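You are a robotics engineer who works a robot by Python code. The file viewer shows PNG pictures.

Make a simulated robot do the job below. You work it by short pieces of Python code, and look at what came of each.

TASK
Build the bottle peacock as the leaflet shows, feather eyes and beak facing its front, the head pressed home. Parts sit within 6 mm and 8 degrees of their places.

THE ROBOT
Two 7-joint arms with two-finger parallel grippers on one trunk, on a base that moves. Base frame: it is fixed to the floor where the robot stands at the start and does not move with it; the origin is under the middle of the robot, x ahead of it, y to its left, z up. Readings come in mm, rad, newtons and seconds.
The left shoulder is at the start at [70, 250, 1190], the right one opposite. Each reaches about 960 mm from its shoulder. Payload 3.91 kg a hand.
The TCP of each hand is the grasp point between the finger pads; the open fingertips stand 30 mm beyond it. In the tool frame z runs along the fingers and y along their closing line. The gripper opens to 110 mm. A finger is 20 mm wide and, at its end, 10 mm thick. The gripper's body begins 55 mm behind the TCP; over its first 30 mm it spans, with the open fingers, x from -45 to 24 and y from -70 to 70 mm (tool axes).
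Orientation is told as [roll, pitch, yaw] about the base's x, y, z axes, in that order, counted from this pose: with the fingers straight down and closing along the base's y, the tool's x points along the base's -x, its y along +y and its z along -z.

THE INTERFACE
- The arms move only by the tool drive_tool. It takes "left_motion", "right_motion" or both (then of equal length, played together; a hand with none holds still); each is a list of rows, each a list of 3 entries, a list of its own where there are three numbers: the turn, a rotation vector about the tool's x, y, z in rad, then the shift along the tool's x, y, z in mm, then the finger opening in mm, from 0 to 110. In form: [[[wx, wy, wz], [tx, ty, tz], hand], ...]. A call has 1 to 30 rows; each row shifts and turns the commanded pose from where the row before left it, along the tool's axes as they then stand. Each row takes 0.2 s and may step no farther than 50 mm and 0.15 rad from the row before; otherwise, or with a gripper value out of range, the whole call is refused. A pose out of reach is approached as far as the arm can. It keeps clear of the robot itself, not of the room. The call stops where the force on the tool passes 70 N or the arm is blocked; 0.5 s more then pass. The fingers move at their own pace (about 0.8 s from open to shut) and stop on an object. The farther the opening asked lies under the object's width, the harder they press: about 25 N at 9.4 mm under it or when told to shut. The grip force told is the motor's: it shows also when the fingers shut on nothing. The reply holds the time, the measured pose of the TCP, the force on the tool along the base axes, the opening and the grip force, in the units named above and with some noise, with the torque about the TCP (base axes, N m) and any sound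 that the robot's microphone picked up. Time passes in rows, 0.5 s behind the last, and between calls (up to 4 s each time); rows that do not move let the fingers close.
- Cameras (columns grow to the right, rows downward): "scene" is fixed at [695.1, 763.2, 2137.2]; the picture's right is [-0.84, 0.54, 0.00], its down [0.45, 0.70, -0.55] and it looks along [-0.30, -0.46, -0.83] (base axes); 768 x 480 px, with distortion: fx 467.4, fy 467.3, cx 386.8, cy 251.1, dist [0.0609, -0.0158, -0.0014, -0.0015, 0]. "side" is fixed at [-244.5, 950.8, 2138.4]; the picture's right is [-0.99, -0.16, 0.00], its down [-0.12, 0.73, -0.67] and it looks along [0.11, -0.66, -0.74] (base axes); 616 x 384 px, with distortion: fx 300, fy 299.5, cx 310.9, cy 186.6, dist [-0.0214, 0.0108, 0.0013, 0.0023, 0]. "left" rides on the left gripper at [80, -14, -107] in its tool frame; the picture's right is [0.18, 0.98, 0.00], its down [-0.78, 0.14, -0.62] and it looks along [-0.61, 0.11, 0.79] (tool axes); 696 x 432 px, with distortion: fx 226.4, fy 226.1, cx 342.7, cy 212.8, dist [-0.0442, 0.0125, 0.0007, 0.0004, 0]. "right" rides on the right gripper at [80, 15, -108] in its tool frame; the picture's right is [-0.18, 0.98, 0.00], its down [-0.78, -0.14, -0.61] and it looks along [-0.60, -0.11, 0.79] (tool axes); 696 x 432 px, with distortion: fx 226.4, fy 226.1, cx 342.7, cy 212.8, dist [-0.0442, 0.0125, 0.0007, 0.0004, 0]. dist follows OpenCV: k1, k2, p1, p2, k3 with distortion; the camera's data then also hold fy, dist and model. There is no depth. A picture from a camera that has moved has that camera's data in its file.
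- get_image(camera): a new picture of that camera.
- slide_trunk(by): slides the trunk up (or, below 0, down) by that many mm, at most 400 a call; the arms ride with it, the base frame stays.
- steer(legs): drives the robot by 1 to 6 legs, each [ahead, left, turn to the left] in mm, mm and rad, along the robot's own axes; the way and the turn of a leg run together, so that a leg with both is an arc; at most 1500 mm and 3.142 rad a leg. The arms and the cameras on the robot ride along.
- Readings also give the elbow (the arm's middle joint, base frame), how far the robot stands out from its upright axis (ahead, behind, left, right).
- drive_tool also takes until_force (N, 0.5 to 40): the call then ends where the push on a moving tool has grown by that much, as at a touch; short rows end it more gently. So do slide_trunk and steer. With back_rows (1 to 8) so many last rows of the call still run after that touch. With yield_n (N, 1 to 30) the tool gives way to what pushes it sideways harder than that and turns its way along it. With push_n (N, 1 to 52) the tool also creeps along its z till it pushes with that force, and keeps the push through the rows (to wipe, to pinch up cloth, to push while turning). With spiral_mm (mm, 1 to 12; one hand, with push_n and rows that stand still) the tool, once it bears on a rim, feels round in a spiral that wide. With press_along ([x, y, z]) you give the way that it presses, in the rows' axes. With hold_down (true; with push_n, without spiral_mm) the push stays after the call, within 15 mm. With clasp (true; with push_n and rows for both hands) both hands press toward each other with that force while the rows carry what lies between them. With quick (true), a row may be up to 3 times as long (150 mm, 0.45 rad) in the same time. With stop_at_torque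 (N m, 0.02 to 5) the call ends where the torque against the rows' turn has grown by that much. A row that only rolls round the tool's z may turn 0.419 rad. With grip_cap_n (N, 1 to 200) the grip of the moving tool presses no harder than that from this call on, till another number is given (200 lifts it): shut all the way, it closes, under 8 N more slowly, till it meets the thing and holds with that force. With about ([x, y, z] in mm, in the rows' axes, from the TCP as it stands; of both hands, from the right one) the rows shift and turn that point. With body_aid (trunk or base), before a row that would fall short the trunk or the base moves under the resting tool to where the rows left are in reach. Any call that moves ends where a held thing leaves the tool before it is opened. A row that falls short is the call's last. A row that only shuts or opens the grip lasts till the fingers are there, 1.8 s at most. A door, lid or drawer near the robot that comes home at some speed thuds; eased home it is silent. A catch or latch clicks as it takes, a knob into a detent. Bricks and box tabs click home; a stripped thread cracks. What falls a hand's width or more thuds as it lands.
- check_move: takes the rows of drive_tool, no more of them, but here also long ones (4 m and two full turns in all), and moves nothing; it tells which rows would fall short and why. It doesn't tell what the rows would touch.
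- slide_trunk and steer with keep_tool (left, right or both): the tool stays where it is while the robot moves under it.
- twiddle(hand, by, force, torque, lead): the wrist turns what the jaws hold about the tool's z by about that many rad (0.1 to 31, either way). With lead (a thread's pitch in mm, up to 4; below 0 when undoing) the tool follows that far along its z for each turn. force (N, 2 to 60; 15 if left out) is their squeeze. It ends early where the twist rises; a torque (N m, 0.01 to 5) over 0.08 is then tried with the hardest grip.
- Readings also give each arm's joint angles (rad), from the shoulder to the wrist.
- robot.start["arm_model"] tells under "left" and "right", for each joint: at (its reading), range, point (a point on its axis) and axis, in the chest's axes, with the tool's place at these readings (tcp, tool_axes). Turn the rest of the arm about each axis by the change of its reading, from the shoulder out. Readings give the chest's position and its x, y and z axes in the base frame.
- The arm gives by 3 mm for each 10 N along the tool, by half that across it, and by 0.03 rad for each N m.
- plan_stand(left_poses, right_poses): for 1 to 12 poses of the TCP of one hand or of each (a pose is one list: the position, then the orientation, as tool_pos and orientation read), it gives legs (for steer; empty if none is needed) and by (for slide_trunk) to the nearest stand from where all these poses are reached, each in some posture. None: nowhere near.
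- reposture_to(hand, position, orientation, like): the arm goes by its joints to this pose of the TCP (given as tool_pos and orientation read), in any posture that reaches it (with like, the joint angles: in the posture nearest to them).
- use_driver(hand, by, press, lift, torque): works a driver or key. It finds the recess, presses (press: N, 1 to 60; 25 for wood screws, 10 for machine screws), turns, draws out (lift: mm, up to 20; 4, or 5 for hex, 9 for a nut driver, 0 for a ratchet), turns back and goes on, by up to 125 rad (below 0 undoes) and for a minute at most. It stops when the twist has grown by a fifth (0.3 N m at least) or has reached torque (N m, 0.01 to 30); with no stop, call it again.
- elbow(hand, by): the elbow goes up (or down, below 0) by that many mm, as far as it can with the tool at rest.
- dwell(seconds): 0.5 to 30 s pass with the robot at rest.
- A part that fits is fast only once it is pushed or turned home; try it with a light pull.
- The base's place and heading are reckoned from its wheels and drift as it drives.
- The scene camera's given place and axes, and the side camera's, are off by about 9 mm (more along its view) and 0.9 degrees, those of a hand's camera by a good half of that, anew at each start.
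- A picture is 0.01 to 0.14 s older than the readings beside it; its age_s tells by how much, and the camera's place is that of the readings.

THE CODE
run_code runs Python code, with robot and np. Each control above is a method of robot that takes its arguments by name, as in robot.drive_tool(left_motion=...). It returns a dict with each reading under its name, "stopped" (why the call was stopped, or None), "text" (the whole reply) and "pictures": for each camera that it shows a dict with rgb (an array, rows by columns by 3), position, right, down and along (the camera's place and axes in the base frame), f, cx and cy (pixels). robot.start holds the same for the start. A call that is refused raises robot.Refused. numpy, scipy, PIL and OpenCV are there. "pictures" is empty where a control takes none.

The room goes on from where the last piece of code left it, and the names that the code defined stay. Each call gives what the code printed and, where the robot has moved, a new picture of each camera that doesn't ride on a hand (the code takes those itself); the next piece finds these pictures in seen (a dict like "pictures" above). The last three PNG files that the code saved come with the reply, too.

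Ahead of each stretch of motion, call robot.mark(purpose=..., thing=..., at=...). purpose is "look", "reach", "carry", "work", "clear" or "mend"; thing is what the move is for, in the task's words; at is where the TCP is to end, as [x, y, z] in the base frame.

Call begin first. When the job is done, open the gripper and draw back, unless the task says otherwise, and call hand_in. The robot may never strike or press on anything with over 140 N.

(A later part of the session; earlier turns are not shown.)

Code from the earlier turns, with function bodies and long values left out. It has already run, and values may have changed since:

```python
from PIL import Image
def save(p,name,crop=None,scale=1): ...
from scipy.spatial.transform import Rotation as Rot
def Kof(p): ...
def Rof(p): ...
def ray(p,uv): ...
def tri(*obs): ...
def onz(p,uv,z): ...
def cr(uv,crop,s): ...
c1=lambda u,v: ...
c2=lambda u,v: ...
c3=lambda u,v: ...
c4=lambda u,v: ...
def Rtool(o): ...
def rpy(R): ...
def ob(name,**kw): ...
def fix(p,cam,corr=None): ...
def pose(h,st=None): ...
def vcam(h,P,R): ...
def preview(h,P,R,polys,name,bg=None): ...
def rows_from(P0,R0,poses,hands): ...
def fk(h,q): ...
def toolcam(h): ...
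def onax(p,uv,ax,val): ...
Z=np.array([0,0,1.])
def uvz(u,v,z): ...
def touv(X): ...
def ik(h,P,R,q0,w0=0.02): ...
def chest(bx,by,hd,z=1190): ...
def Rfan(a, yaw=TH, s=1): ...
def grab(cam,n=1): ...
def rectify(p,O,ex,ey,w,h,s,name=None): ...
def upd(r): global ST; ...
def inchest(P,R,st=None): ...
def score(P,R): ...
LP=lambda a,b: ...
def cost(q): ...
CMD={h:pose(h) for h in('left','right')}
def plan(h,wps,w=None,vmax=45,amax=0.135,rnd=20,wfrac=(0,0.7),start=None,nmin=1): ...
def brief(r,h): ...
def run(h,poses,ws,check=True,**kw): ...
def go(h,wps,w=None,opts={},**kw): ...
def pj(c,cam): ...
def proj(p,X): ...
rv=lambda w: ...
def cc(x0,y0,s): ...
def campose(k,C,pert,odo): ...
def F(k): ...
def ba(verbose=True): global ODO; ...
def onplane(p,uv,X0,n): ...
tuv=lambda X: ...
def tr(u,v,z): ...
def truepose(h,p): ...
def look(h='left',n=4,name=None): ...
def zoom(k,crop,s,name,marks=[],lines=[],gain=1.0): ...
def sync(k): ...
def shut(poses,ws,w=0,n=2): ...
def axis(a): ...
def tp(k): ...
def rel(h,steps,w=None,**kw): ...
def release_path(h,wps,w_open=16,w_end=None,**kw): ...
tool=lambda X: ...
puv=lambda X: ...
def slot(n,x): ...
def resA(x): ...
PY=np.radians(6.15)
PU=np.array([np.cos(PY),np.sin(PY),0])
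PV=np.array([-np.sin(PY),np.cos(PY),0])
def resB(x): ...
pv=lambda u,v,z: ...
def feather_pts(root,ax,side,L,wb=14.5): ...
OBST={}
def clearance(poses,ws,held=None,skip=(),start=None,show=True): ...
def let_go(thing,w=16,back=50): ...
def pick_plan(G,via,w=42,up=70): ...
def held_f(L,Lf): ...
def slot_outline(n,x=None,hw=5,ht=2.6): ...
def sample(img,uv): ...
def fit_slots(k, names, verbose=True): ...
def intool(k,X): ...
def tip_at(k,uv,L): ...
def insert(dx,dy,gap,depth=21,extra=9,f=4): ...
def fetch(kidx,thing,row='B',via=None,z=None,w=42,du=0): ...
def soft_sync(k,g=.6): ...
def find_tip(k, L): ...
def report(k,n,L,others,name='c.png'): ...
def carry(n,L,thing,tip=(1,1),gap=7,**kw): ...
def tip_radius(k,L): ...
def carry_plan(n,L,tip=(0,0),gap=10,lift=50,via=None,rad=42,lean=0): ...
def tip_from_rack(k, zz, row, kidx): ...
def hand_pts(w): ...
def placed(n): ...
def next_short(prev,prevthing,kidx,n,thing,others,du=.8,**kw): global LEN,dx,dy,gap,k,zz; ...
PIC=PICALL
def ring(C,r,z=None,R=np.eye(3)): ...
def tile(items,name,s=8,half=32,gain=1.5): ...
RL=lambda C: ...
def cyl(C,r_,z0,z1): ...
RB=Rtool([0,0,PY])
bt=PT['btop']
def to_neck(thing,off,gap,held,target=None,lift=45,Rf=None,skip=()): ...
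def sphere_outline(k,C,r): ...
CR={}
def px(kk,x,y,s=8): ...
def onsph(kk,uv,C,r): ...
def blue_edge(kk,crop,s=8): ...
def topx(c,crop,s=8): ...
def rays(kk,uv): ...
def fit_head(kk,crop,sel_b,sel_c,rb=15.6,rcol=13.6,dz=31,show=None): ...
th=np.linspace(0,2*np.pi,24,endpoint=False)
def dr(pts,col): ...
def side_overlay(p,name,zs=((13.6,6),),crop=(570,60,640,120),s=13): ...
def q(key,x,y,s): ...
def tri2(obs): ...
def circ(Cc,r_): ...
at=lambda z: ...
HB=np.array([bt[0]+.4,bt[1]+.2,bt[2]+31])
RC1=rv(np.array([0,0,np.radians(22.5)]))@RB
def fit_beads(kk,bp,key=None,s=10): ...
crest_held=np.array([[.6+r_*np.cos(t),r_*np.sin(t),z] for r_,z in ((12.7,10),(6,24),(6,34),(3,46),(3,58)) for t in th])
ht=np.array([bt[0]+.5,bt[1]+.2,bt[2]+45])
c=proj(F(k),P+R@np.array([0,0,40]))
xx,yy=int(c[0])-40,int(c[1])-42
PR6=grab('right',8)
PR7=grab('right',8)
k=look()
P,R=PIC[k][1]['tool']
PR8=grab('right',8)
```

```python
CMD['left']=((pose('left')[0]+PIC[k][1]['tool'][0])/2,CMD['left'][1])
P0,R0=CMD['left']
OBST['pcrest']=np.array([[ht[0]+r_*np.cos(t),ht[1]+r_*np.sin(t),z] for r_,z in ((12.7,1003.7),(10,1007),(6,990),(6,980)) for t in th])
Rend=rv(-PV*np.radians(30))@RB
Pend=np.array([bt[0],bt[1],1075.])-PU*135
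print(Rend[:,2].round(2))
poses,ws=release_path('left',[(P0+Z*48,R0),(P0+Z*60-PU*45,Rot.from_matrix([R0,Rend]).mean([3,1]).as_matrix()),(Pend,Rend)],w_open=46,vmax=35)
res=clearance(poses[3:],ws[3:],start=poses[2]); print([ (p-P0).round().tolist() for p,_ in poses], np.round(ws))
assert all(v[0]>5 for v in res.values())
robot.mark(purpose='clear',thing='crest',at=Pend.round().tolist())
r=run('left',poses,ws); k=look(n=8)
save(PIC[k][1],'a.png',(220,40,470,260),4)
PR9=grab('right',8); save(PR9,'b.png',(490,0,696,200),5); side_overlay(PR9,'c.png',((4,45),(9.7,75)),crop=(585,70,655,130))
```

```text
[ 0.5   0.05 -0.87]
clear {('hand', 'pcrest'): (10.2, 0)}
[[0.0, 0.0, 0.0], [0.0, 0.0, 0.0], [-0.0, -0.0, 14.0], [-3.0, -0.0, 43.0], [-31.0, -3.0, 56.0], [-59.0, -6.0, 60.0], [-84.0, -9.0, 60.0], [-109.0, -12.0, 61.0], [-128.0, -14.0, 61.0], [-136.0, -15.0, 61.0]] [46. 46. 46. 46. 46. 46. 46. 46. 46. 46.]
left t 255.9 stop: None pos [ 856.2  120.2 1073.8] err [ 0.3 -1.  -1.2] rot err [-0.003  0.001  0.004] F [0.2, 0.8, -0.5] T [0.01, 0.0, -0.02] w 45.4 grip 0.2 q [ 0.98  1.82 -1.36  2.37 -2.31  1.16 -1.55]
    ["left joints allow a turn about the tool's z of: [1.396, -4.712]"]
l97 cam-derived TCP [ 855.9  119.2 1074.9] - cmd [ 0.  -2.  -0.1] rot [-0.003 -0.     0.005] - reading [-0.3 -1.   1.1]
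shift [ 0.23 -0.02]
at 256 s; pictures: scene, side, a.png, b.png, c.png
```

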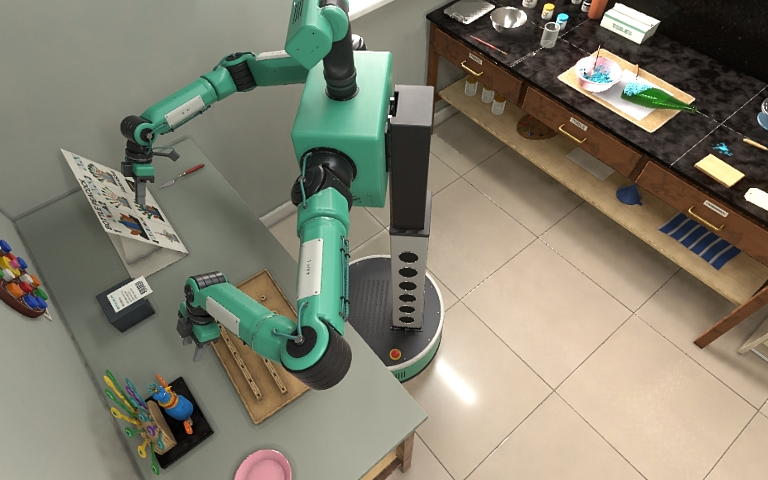

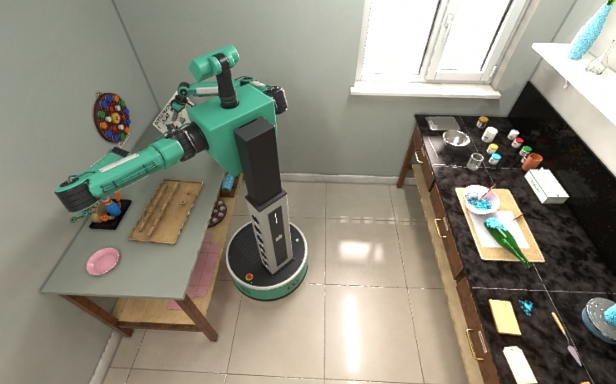

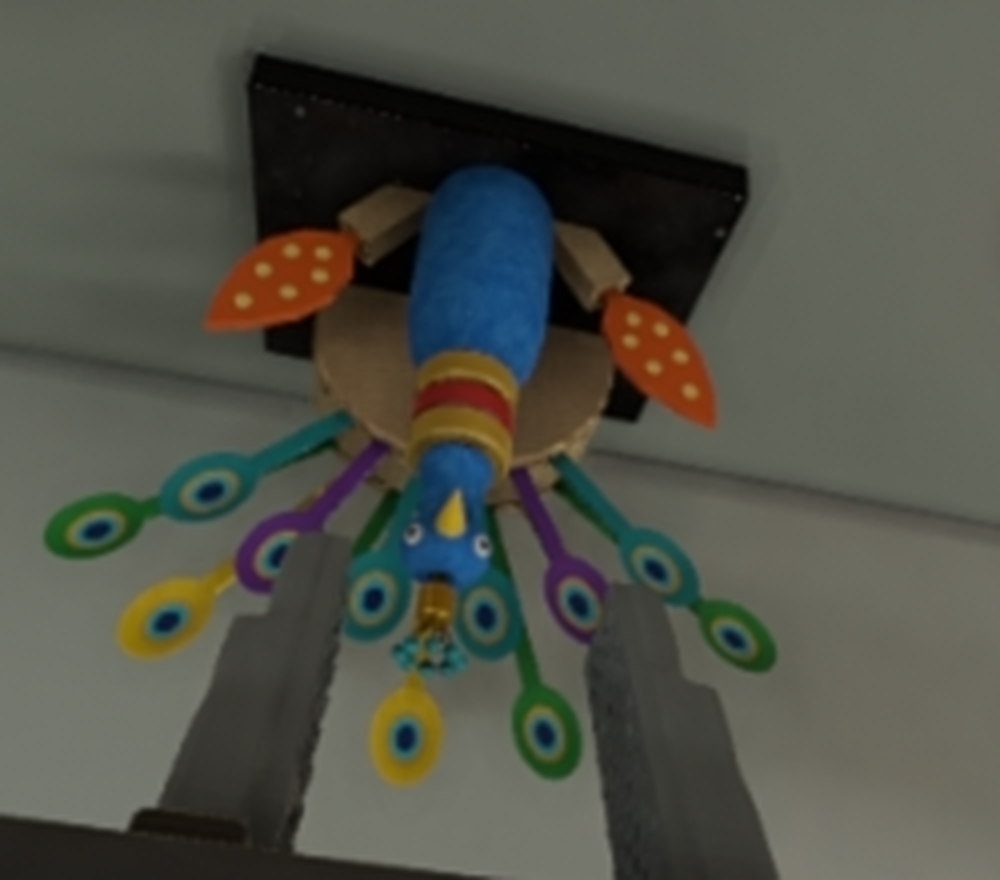

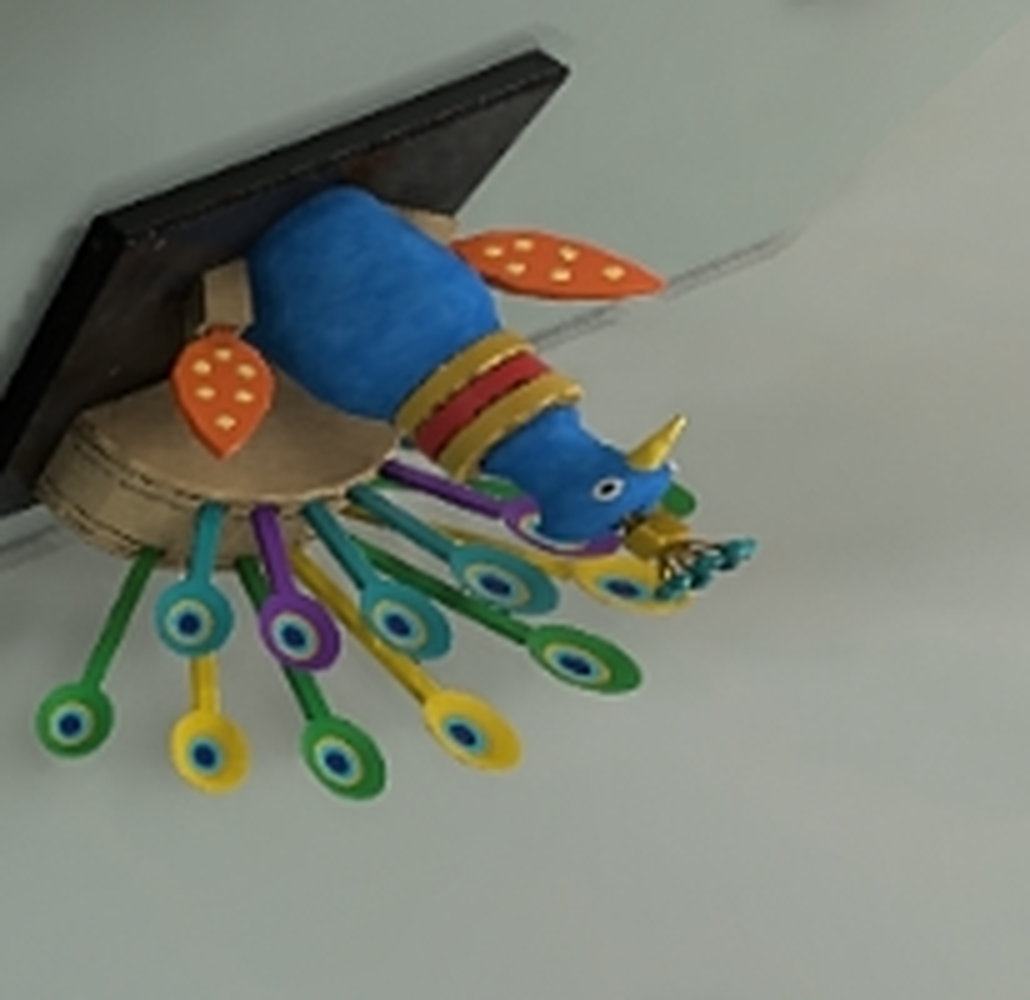

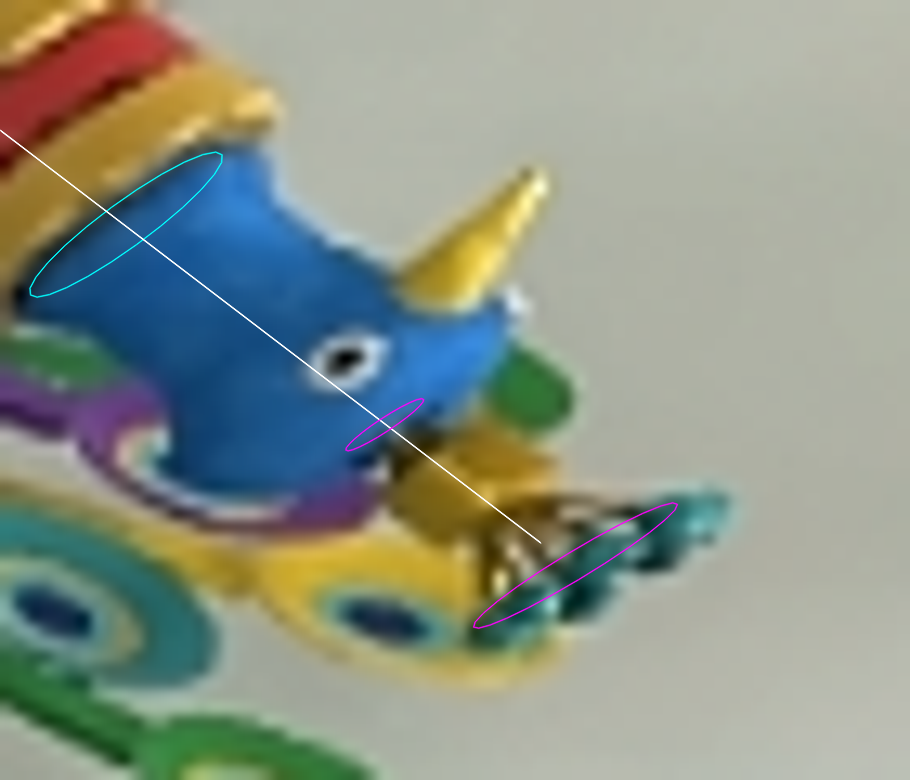

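```python
CR['fin']=(220,40)
A,D=rays(k,[q('fin',459,489,4)]); tip=A+D[0]*(958.6-A[2])/D[0,2]
A,D=rays(k,[q('fin',446,543,4)]); ball=A+D[0]*(959.6-A[2])/D[0,2]
A,D=rays(k,[q('fin',430,657,4)]); cr=A+D[0]*(1004-A[2])/D[0,2]
print('tip',tip.round(1),'ball',ball.round(1),'crown',cr.round(1),'beak yaw',np.degrees(np.arctan2(*(ball-tip)[1::-1])).round(1),'peacock yaw',PY,'side offsets',((tip-ball)@PV).round(1),((cr-ball)@PV).round(1))
im=Image.fromarray(np.clip(PIC[k][1]['rgb']*1.4,0,255).astype(np.uint8)).crop((220,40,430,250)).resize((945,945),Image.BICUBIC).rotate(188,Image.BICUBIC); im.save('a.png')
Image.fromarray(PR9['rgb'].astype(np.uint8)).resize((1392,864),Image.BICUBIC).rotate(180).save('b.png')
s_=grab('scene',4); s0=robot.start['pictures']['scene']['rgb']
Image.fromarray(np.hstack([s0[120:480,0:380],s_['rgb'][120:480,0:380]]).astype(np.uint8)).resize((1520,720),Image.BICUBIC).save('c.png')
```

```text
tip [962.2 131.  958.6] ball [993.2 134.2 959.6] crown [ 992.5  133.9 1004. ] beak yaw 5.9 peacock yaw 0.10733774899765128 side offsets 0.1 -0.3
at 256 s; pictures: a.png, b.png, c.png
```

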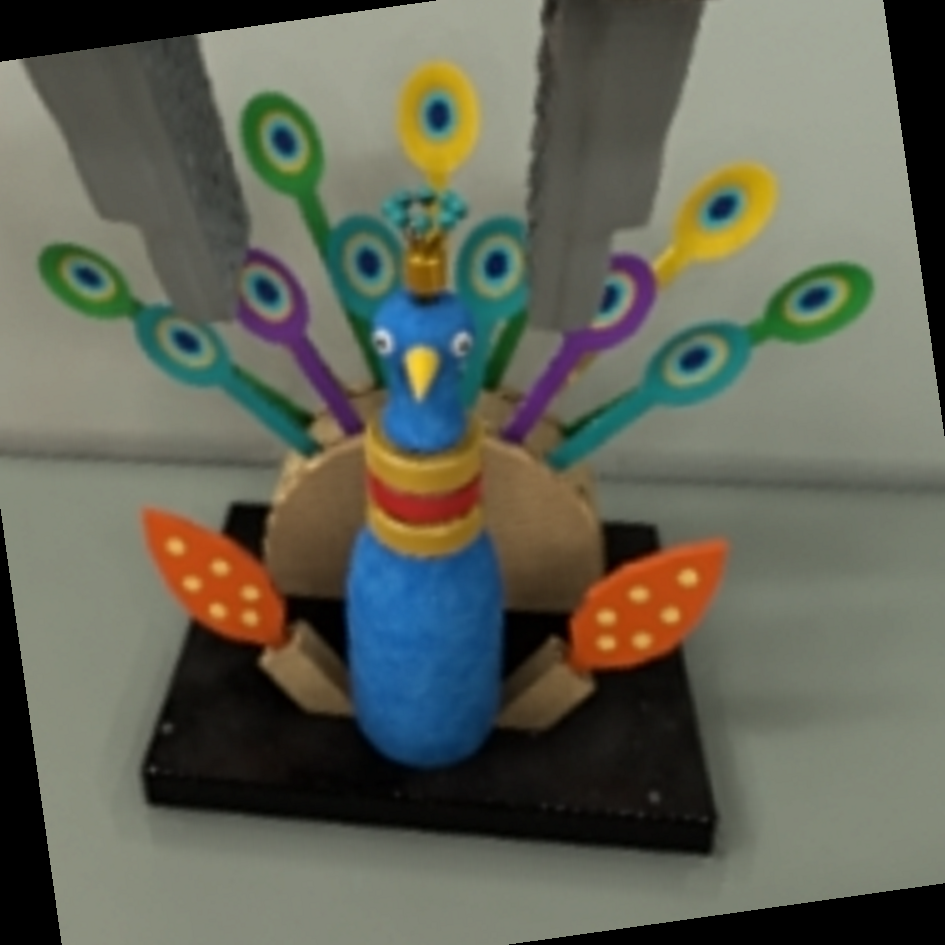

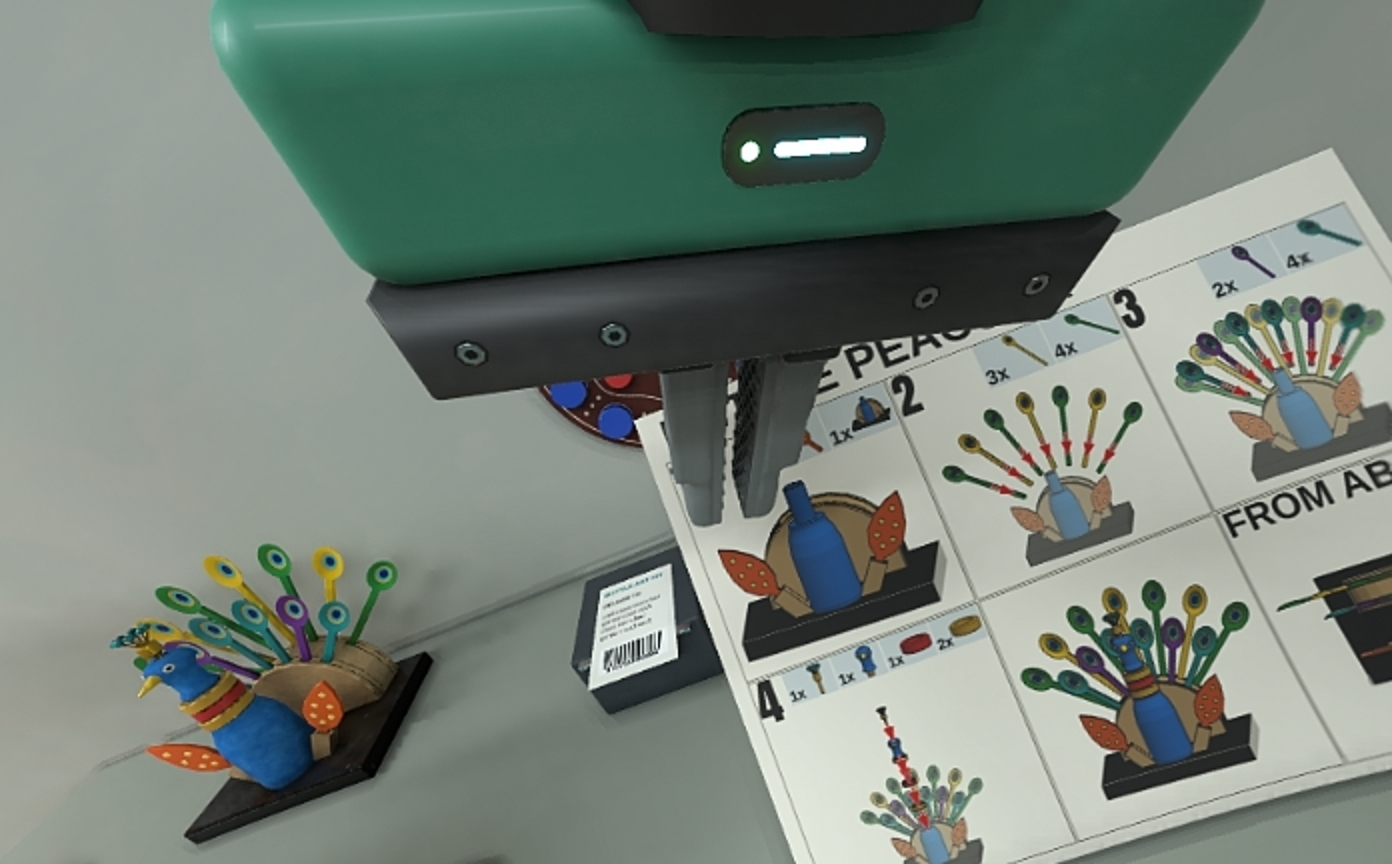

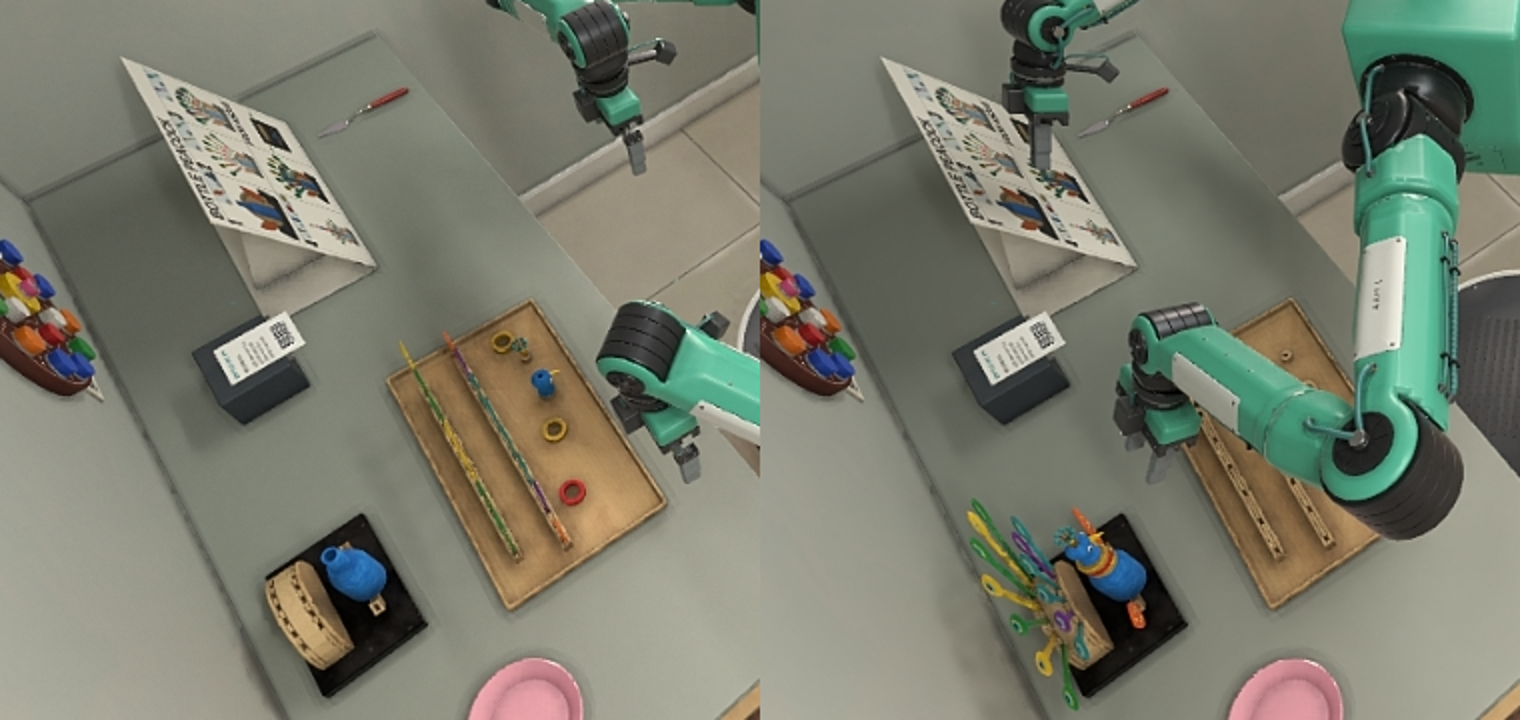

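Request:
hand_in()

```text
Handed in.
```

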